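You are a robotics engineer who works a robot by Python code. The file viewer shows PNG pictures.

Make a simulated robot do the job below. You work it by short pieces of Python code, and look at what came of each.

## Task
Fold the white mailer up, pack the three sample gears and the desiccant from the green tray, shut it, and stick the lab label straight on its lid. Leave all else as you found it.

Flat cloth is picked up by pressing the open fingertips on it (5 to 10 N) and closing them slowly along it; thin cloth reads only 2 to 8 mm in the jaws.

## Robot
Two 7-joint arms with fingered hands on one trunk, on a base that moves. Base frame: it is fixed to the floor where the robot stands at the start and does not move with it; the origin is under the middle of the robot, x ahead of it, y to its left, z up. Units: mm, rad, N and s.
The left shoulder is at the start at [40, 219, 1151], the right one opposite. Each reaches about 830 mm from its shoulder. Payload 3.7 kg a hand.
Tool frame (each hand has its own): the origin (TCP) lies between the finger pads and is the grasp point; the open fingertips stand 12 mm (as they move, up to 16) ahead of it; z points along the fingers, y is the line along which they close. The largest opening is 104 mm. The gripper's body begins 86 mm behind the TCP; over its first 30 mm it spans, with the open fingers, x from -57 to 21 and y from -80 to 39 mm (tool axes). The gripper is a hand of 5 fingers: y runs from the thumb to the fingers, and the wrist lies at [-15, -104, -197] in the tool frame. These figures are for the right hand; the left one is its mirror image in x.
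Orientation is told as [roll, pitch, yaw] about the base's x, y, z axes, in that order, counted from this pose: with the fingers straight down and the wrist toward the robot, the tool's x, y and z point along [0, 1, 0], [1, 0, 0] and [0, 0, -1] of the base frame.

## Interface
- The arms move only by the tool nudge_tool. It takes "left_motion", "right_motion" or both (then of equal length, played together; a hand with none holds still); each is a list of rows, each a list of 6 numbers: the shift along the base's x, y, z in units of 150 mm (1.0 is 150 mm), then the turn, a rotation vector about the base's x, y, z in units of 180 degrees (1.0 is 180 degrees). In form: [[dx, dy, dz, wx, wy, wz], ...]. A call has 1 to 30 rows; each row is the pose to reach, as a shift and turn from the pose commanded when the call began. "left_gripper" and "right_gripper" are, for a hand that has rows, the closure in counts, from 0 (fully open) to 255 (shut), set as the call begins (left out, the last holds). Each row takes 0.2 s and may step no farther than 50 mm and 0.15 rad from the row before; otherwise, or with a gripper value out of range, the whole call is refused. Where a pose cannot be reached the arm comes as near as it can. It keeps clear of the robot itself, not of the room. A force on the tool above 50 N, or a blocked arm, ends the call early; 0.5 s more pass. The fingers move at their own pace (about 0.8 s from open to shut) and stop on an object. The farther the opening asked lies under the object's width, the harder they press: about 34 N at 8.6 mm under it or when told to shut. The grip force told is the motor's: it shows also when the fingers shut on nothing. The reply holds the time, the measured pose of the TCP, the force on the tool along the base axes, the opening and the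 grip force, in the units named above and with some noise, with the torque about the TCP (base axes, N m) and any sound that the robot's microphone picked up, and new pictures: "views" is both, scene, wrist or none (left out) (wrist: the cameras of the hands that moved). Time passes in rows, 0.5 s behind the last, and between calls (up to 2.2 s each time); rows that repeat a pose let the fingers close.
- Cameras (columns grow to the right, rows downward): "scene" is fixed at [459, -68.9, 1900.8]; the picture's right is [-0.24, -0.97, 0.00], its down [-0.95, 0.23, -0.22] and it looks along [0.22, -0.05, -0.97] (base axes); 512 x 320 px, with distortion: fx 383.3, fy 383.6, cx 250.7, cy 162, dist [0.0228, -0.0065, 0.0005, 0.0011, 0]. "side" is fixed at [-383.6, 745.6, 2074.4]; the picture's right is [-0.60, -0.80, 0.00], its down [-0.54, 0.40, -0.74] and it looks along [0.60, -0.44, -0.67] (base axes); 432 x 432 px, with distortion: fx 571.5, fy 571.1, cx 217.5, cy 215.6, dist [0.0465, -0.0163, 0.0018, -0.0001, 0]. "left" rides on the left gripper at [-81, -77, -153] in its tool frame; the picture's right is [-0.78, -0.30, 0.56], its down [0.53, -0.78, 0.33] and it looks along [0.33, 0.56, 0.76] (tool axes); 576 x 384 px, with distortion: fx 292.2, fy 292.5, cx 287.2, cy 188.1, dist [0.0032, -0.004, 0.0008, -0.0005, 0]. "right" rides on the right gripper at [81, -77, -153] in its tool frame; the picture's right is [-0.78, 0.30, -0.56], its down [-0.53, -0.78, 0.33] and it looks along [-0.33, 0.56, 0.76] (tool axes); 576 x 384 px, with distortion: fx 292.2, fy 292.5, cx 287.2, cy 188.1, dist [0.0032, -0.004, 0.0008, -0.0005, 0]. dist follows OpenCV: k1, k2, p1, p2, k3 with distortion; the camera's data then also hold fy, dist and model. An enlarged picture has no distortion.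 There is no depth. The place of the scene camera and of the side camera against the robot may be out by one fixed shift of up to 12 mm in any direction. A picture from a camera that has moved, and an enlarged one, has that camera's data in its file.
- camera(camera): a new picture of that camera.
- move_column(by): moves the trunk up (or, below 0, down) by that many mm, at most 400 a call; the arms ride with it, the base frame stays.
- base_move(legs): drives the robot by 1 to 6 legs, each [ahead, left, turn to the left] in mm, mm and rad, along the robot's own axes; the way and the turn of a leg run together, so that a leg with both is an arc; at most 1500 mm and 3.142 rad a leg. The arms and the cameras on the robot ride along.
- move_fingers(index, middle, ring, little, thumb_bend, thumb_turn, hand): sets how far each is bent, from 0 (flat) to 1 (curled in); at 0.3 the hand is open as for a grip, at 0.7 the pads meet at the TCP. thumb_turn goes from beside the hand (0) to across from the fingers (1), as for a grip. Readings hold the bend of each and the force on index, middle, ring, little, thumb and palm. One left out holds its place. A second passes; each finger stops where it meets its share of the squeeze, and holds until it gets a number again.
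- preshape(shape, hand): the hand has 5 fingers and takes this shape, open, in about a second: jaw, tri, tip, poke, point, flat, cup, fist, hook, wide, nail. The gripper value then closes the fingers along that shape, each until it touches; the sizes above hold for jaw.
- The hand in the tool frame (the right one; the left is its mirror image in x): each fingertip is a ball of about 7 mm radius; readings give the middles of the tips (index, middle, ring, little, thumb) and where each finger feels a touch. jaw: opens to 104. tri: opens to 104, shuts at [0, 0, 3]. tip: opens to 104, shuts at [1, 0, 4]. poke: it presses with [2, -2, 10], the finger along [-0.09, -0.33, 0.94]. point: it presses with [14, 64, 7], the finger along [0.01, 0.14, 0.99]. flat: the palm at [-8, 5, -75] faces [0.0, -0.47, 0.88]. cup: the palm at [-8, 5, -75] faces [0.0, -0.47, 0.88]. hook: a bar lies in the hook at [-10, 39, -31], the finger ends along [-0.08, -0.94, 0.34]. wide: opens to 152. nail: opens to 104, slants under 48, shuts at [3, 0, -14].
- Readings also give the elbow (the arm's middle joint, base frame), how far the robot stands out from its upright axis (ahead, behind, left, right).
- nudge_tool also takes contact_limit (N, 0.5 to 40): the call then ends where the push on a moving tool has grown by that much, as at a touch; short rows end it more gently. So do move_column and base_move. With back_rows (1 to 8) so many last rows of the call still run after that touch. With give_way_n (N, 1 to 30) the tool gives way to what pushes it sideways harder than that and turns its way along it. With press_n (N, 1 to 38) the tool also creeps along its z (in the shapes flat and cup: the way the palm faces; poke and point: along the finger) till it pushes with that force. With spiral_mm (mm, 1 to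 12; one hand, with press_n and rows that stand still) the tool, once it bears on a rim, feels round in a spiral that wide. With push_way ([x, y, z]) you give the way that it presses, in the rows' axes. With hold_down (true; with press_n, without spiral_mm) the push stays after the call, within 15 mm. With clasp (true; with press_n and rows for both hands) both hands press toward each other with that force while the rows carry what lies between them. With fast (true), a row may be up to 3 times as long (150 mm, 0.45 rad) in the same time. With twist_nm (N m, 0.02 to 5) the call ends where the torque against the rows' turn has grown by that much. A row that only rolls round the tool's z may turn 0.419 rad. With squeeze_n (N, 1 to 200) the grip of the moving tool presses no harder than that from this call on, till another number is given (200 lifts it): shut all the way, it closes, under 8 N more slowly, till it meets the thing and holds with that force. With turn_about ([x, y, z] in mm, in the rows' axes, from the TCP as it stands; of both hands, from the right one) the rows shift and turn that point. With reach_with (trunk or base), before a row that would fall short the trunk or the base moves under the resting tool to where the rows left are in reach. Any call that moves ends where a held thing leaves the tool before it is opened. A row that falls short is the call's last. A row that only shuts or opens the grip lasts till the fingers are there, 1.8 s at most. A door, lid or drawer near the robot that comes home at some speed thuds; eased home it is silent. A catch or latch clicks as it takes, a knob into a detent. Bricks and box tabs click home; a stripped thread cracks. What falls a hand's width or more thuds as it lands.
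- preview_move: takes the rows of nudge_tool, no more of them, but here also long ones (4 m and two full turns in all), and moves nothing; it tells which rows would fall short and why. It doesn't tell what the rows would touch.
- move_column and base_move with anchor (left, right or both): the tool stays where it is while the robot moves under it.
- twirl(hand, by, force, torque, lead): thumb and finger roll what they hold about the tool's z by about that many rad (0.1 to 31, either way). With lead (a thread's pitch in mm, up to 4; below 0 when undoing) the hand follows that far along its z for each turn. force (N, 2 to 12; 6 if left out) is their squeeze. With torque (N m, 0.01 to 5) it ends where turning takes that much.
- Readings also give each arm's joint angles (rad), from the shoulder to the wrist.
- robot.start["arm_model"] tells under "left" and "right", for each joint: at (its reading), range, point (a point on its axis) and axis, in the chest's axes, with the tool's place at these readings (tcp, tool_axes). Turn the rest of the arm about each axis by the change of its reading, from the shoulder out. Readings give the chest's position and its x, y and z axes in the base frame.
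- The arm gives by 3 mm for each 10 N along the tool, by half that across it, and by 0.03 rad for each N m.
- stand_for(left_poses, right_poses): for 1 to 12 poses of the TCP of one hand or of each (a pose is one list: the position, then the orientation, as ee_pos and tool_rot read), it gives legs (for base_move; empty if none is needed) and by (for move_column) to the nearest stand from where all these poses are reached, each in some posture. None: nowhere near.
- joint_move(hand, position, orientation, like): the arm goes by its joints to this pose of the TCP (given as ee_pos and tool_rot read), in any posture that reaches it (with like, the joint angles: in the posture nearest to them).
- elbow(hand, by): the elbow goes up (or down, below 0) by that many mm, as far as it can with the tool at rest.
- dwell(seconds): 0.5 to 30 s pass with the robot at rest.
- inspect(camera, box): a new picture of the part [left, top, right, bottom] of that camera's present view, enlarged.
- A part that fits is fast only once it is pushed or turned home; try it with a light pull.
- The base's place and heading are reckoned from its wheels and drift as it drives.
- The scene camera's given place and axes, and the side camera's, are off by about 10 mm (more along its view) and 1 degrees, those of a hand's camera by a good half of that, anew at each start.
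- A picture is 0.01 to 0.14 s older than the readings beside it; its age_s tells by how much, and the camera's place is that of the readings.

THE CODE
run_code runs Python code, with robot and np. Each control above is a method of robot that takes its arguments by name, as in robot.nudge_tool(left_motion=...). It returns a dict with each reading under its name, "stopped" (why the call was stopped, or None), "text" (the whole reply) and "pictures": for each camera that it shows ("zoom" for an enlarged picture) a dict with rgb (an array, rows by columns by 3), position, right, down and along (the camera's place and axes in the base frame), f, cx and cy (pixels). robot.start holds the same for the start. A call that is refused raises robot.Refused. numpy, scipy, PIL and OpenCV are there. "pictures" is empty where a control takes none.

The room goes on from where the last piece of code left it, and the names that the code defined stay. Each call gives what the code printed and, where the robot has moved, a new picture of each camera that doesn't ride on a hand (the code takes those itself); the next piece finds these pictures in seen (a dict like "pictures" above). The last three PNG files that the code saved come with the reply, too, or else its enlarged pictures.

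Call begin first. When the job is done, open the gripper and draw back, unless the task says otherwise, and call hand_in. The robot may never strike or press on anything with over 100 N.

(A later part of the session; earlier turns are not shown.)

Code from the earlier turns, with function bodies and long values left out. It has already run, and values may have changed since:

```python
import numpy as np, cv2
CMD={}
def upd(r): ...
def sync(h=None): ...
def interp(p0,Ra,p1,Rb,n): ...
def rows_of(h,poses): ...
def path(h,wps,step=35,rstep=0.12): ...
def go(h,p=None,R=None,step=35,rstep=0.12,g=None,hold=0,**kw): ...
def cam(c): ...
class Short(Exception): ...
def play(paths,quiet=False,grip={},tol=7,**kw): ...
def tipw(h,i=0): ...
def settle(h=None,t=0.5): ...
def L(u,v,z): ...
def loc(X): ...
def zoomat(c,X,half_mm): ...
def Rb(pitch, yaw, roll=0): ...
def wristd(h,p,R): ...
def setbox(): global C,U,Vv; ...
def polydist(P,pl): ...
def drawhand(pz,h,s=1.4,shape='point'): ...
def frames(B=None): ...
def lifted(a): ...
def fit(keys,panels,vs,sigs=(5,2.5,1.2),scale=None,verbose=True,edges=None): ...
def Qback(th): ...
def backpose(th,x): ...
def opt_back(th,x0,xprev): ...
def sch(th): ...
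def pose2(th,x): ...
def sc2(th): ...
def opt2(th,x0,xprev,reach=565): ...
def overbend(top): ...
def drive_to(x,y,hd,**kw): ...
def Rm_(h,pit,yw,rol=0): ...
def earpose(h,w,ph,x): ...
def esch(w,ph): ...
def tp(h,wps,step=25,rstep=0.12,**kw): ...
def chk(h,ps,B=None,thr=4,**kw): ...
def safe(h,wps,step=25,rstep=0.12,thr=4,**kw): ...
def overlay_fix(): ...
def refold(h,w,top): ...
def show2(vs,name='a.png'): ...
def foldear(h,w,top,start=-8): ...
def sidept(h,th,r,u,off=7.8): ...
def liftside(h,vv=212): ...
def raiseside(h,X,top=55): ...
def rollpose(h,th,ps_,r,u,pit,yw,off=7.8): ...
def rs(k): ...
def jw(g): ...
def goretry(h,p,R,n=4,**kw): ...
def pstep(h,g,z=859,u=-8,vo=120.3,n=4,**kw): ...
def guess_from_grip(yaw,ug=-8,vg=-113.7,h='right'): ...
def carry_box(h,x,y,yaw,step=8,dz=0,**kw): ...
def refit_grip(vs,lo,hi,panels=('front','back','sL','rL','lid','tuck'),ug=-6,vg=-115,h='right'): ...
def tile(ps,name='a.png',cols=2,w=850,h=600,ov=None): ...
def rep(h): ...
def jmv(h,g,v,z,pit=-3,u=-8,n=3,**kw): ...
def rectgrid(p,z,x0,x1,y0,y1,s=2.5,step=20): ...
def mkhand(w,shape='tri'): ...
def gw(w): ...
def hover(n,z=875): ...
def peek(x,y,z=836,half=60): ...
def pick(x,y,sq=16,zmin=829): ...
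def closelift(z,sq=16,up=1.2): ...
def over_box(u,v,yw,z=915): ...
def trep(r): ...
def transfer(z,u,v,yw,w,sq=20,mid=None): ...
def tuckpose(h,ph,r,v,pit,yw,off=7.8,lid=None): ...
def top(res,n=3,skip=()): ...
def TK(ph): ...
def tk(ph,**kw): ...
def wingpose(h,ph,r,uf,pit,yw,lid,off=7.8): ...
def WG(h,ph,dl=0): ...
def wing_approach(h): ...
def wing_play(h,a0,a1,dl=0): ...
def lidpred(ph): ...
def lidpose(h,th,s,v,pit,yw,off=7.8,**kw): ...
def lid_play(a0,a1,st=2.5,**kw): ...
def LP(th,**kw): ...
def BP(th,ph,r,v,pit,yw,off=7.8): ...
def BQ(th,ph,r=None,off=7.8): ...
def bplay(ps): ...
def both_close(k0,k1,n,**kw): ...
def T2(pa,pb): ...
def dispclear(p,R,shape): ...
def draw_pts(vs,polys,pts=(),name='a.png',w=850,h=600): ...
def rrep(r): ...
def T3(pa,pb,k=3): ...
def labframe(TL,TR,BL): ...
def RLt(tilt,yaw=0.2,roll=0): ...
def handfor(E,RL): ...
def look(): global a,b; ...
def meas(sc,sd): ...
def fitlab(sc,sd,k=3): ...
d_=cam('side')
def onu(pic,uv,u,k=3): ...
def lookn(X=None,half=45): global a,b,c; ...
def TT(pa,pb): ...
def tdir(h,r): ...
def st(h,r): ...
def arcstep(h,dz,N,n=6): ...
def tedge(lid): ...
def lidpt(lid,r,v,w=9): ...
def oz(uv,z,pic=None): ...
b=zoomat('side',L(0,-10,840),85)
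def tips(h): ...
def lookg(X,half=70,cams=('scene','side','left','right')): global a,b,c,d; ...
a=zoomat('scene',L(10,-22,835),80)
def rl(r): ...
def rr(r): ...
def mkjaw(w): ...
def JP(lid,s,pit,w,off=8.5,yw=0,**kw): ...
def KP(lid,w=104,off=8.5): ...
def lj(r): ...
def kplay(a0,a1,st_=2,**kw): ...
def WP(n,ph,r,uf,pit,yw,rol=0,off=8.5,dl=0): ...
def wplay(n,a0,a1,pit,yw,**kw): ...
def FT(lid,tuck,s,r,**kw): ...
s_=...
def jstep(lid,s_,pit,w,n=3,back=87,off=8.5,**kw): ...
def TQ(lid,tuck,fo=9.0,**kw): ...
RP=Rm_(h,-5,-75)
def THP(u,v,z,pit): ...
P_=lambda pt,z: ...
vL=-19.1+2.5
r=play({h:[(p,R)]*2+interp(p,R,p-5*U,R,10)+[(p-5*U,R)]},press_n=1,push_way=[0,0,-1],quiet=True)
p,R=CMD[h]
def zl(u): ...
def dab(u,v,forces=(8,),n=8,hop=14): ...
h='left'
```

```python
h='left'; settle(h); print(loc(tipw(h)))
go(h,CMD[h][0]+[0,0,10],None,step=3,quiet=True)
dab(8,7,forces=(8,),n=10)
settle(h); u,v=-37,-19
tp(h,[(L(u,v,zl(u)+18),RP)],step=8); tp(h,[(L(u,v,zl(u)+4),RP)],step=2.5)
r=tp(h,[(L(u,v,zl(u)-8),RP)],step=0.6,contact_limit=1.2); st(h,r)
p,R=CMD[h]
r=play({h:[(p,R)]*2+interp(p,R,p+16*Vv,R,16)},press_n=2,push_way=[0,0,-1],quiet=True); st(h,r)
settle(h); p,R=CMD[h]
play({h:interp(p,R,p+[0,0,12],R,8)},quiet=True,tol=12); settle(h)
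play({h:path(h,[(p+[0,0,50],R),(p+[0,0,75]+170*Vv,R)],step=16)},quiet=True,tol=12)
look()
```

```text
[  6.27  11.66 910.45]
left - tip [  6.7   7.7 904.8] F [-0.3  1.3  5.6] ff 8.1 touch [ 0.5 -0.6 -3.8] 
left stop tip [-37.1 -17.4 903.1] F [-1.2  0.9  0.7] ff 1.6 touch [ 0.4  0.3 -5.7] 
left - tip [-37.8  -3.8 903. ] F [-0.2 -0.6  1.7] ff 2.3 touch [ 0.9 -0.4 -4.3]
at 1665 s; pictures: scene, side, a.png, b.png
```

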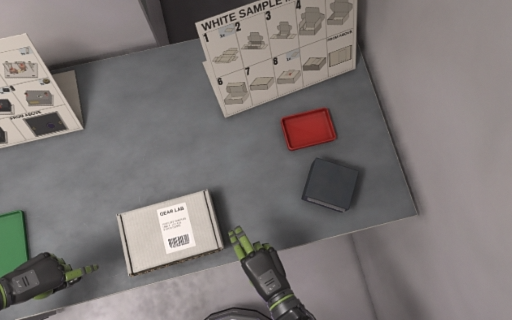

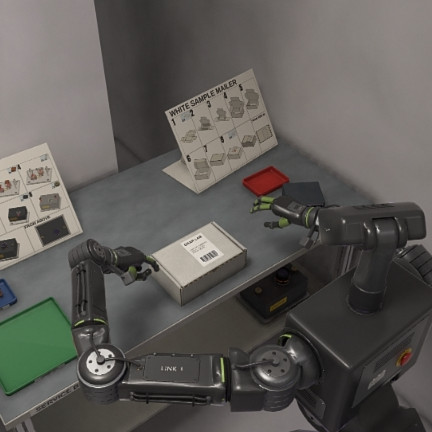

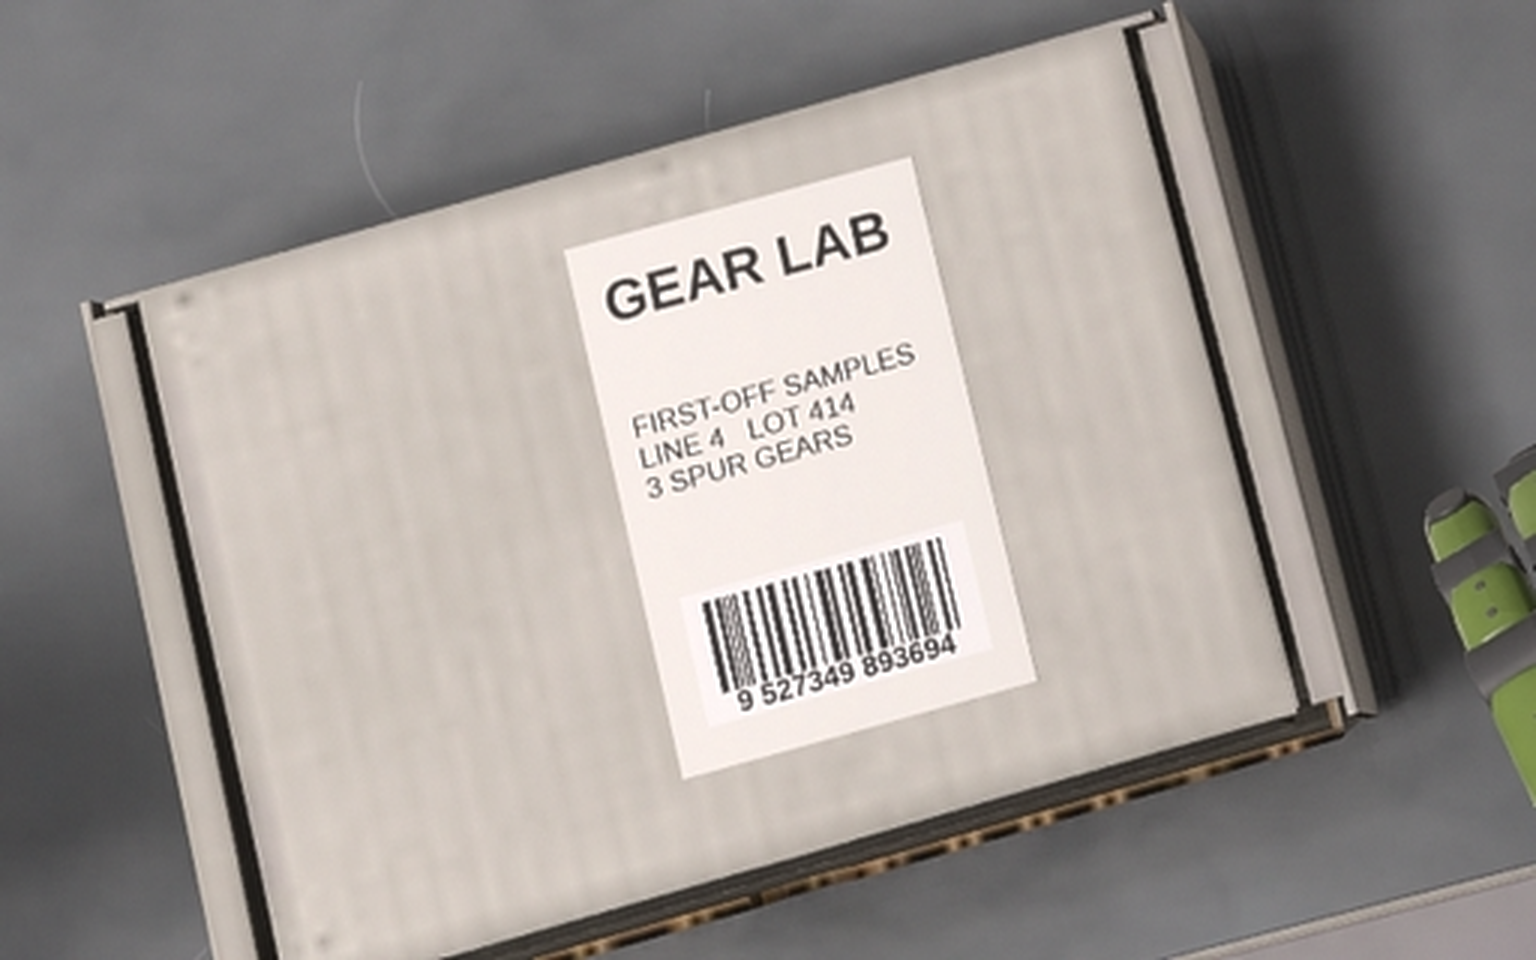

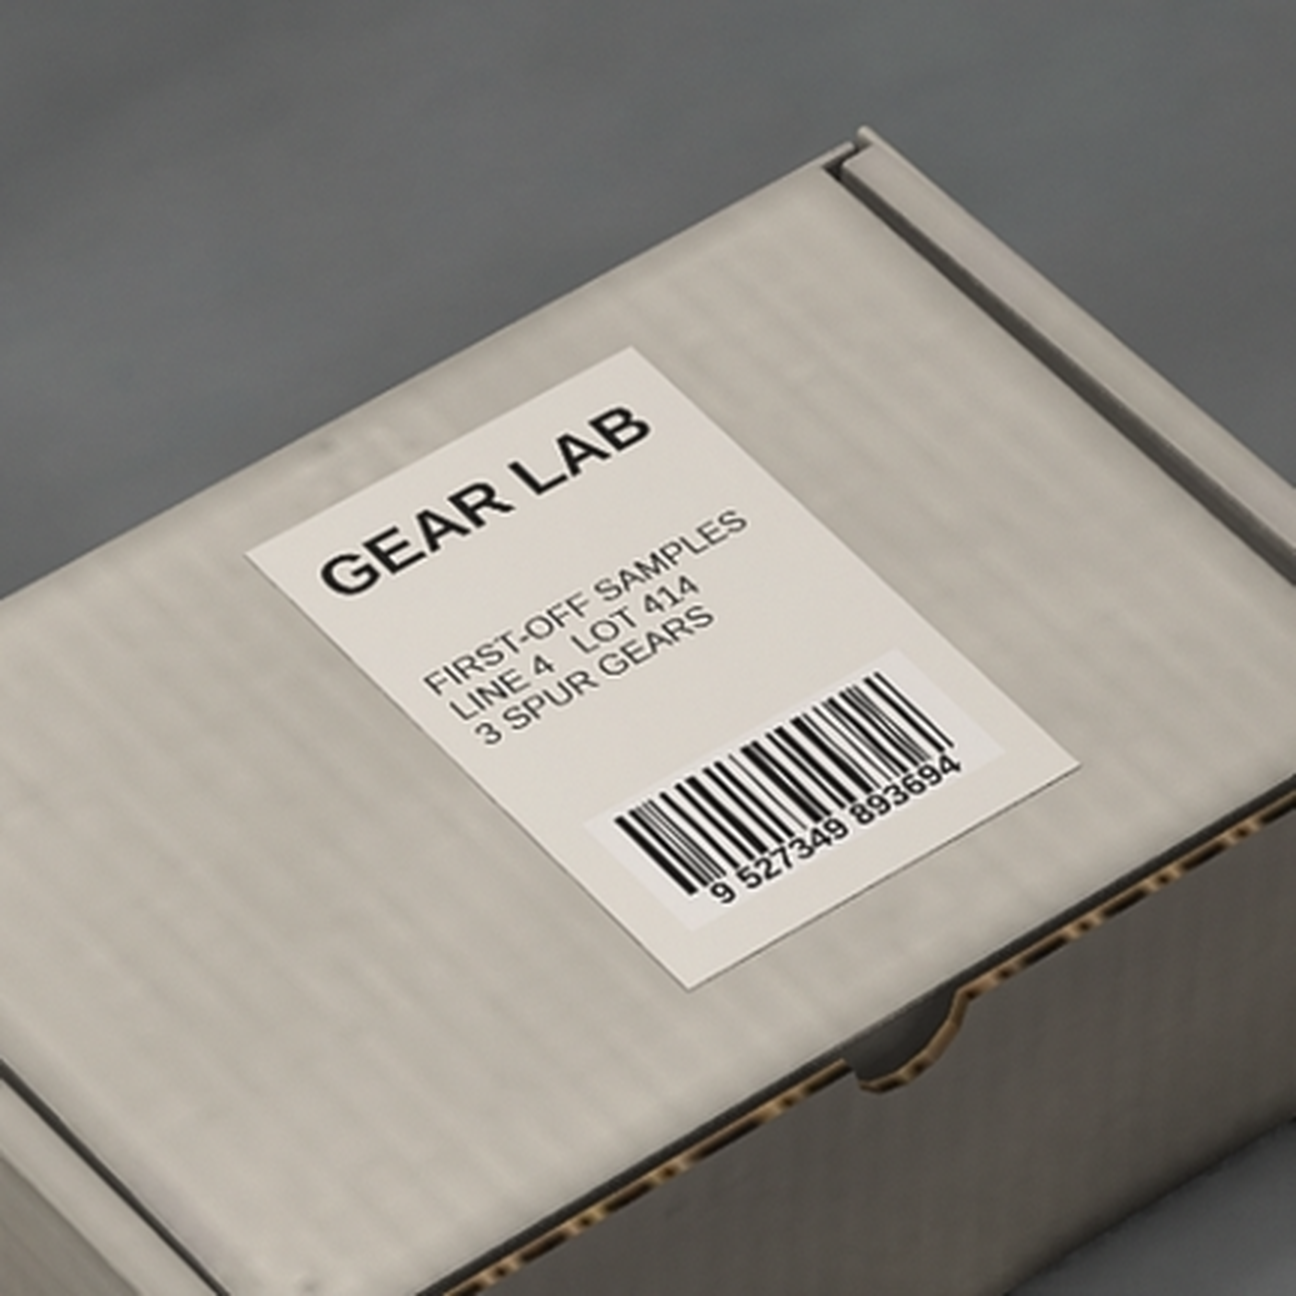

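```python
settle()
for h,s_ in (('left',1),('right',-1)):
    p,R=CMD[h]; go(h,np.array([p[0],p[1],1040]),R,step=20,quiet=True,tol=12)
    upd(robot.preshape(shape='jaw',hand=h)); settle(h)
    wps=[(L(-170,s_*270,1040),Rb(-25,-s_*10))]
    ps=path(h,wps,step=25); print(h,[int(wristd(h,*x)) for x in ps], robot.preview_move(**{h+'_motion':rows_of(h,ps)})['text'].split('\n')[0])
    play({h:ps},grip={h:0},quiet=True,tol=12); rep(h)
upd(robot.dwell(seconds=8))
s_=cam('scene'); d_=cam('side')
tile([robot.start['pictures']['scene'],s_,robot.start['pictures']['side'],d_],'c.png',w=1000,h=800)
a=zoomat('scene',L(0,0,890),135); b=zoomat('side',L(0,0,870),160); tile([a,b],'a.png',w=1100,h=900)
```

```text
left [469, 440, 410, 381, 351, 322, 293, 265, 238, 211] left hand would fall short: row 10 (row 10: joint 4 at its end (1 is at the shoulder); short by 11.0 mm and 0.087 rad; the last pose is in reach with the trunk moved by -100.0 mm; with reach_with the robot looks for a place from which the rows are in reach)
t=1670.3 stopped=None
 left p=[388.7, 368.3, 1038.3] rpy=[0.012, -0.417, -0.214] F=[-0.4, -0.2, 0.1] w=100.4 g=0.1 ff=[0.0, 0.1, 0.0, 0.0, 0.0, 0.0]
  | left hand out of reach, approached as far as the arm can: row 10 (row 10: joint 4 at its end (1 is at the shoulder); short by 12.0 mm and 0.087 rad)
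  | left joints allow a turn about the tool's z of: [4.014, 0.0]
Traceback (most recent call last):
  File "code304", line 7, in <module>
    play({h:ps},grip={h:0},quiet=True,tol=12); rep(h)
    ~~~~^^^^^^^^^^^^^^^^^^^^^^^^^^^^^^^^^^^^^
  File "code10", line 21, in play
    brief(r,tuple(paths)); raise Short(r['stopped'])
                           ^^^^^^^^^^^^^^^^^^^^^^^^^
Short: None
at 1670 s; pictures: scene, side
```

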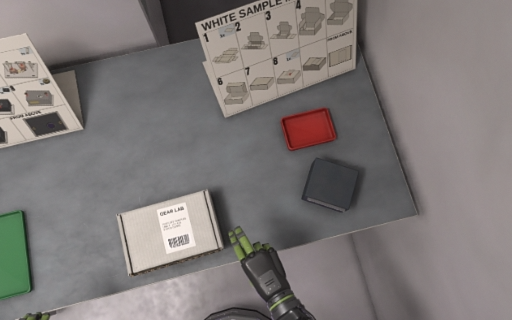

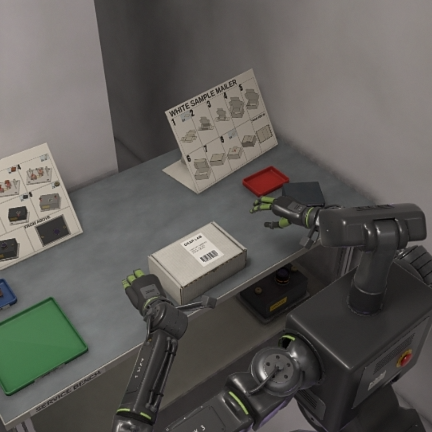

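```python
settle()
h='left'; go(h,CMD[h][0]+25*U+[0,0,-10],None,step=12,quiet=True,tol=14)
h='right'; p,R=CMD[h]
play({h:[(p+[0,0,20],R)]},quiet=True,tol=12,squeeze_n=200)
upd(robot.preshape(shape='jaw',hand=h)); settle(h)
ps=path(h,[(L(-135,-240,1020),Rb(-25,10))],step=20); pv=robot.preview_move(right_motion=rows_of(h,ps))['text'].split('\n')[0]; print([int(wristd(h,*x)) for x in ps],pv)
if 'every row' in pv: play({h:ps},grip={h:0},quiet=True,tol=12)
r=upd(robot.dwell(seconds=8)); rep('left'); rep('right'); print(r.get('heard'))
s_=cam('scene'); d_=cam('side')
tile([robot.start['pictures']['scene'],s_,robot.start['pictures']['side'],d_],'c.png',w=1000,h=800)
a=zoomat('scene',L(0,0,890),135); b=zoomat('side',L(0,0,870),160); tile([a,b],'a.png',w=1100,h=900)
```

```text
[245, 240, 237, 234, 233] every row is in reach
w 100.4 gf 0.0 F [0.6, -0.2, -0.2] ff [0.1, 0.0, 0.0, 0.1, 0.0, 0.0] idx [ -82.5  245.3 1050. ] th [-188.1  277.8 1002.1] tcp [-135.   264.5 1028.6]
w 98.7 gf 0.1 F [0.2, -0.1, 0.5] ff [0.1, 0.1, 0.0, 0.0, 0.0, 0.0] idx [ -84.  -221.4 1041.1] th [-188.2 -247.1  991.2] tcp [-135.7 -237.3 1018.6]
None
at 1684 s; pictures: scene, side, c.png
```

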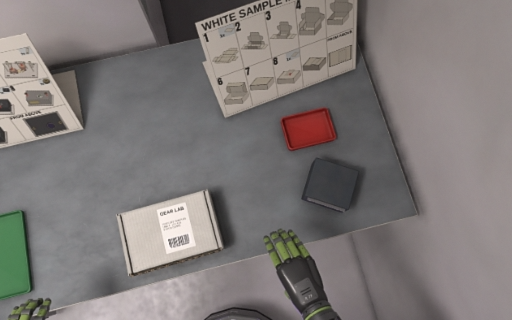

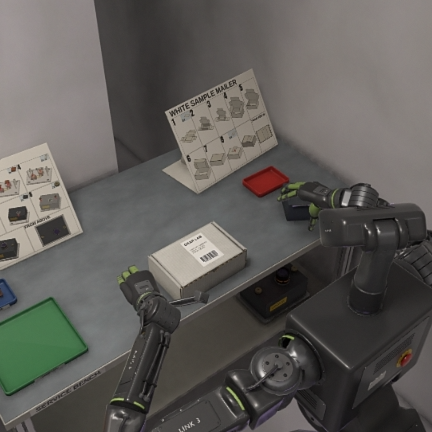

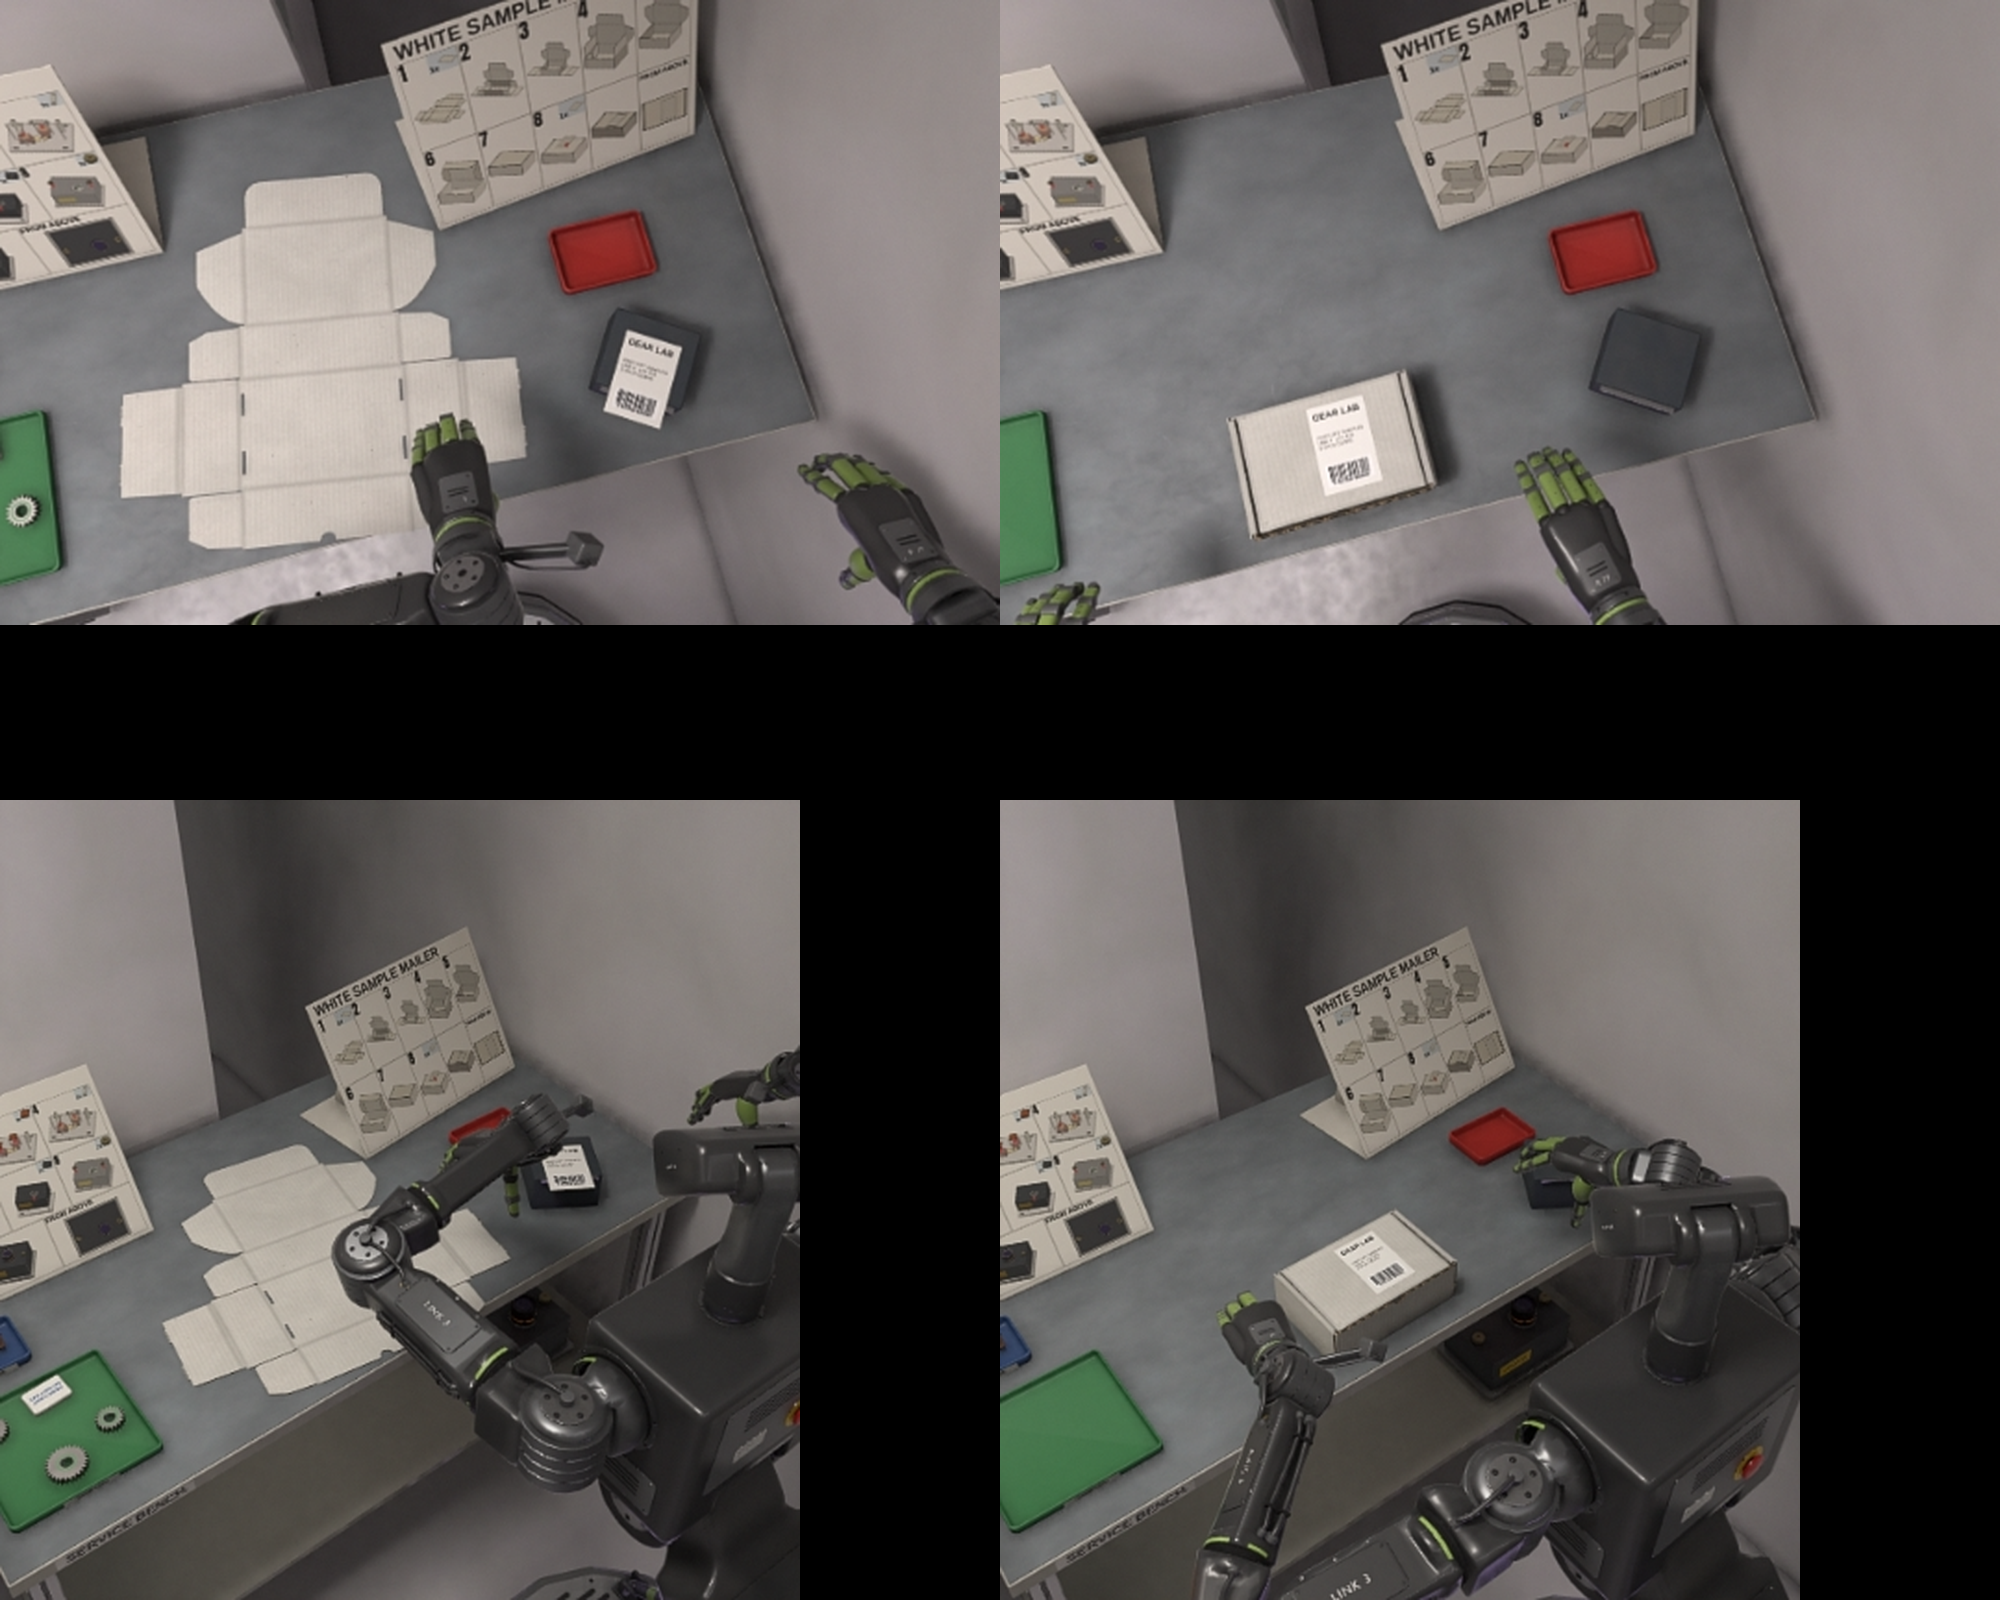

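Request:
hand_in()

```text
Handed in.
```

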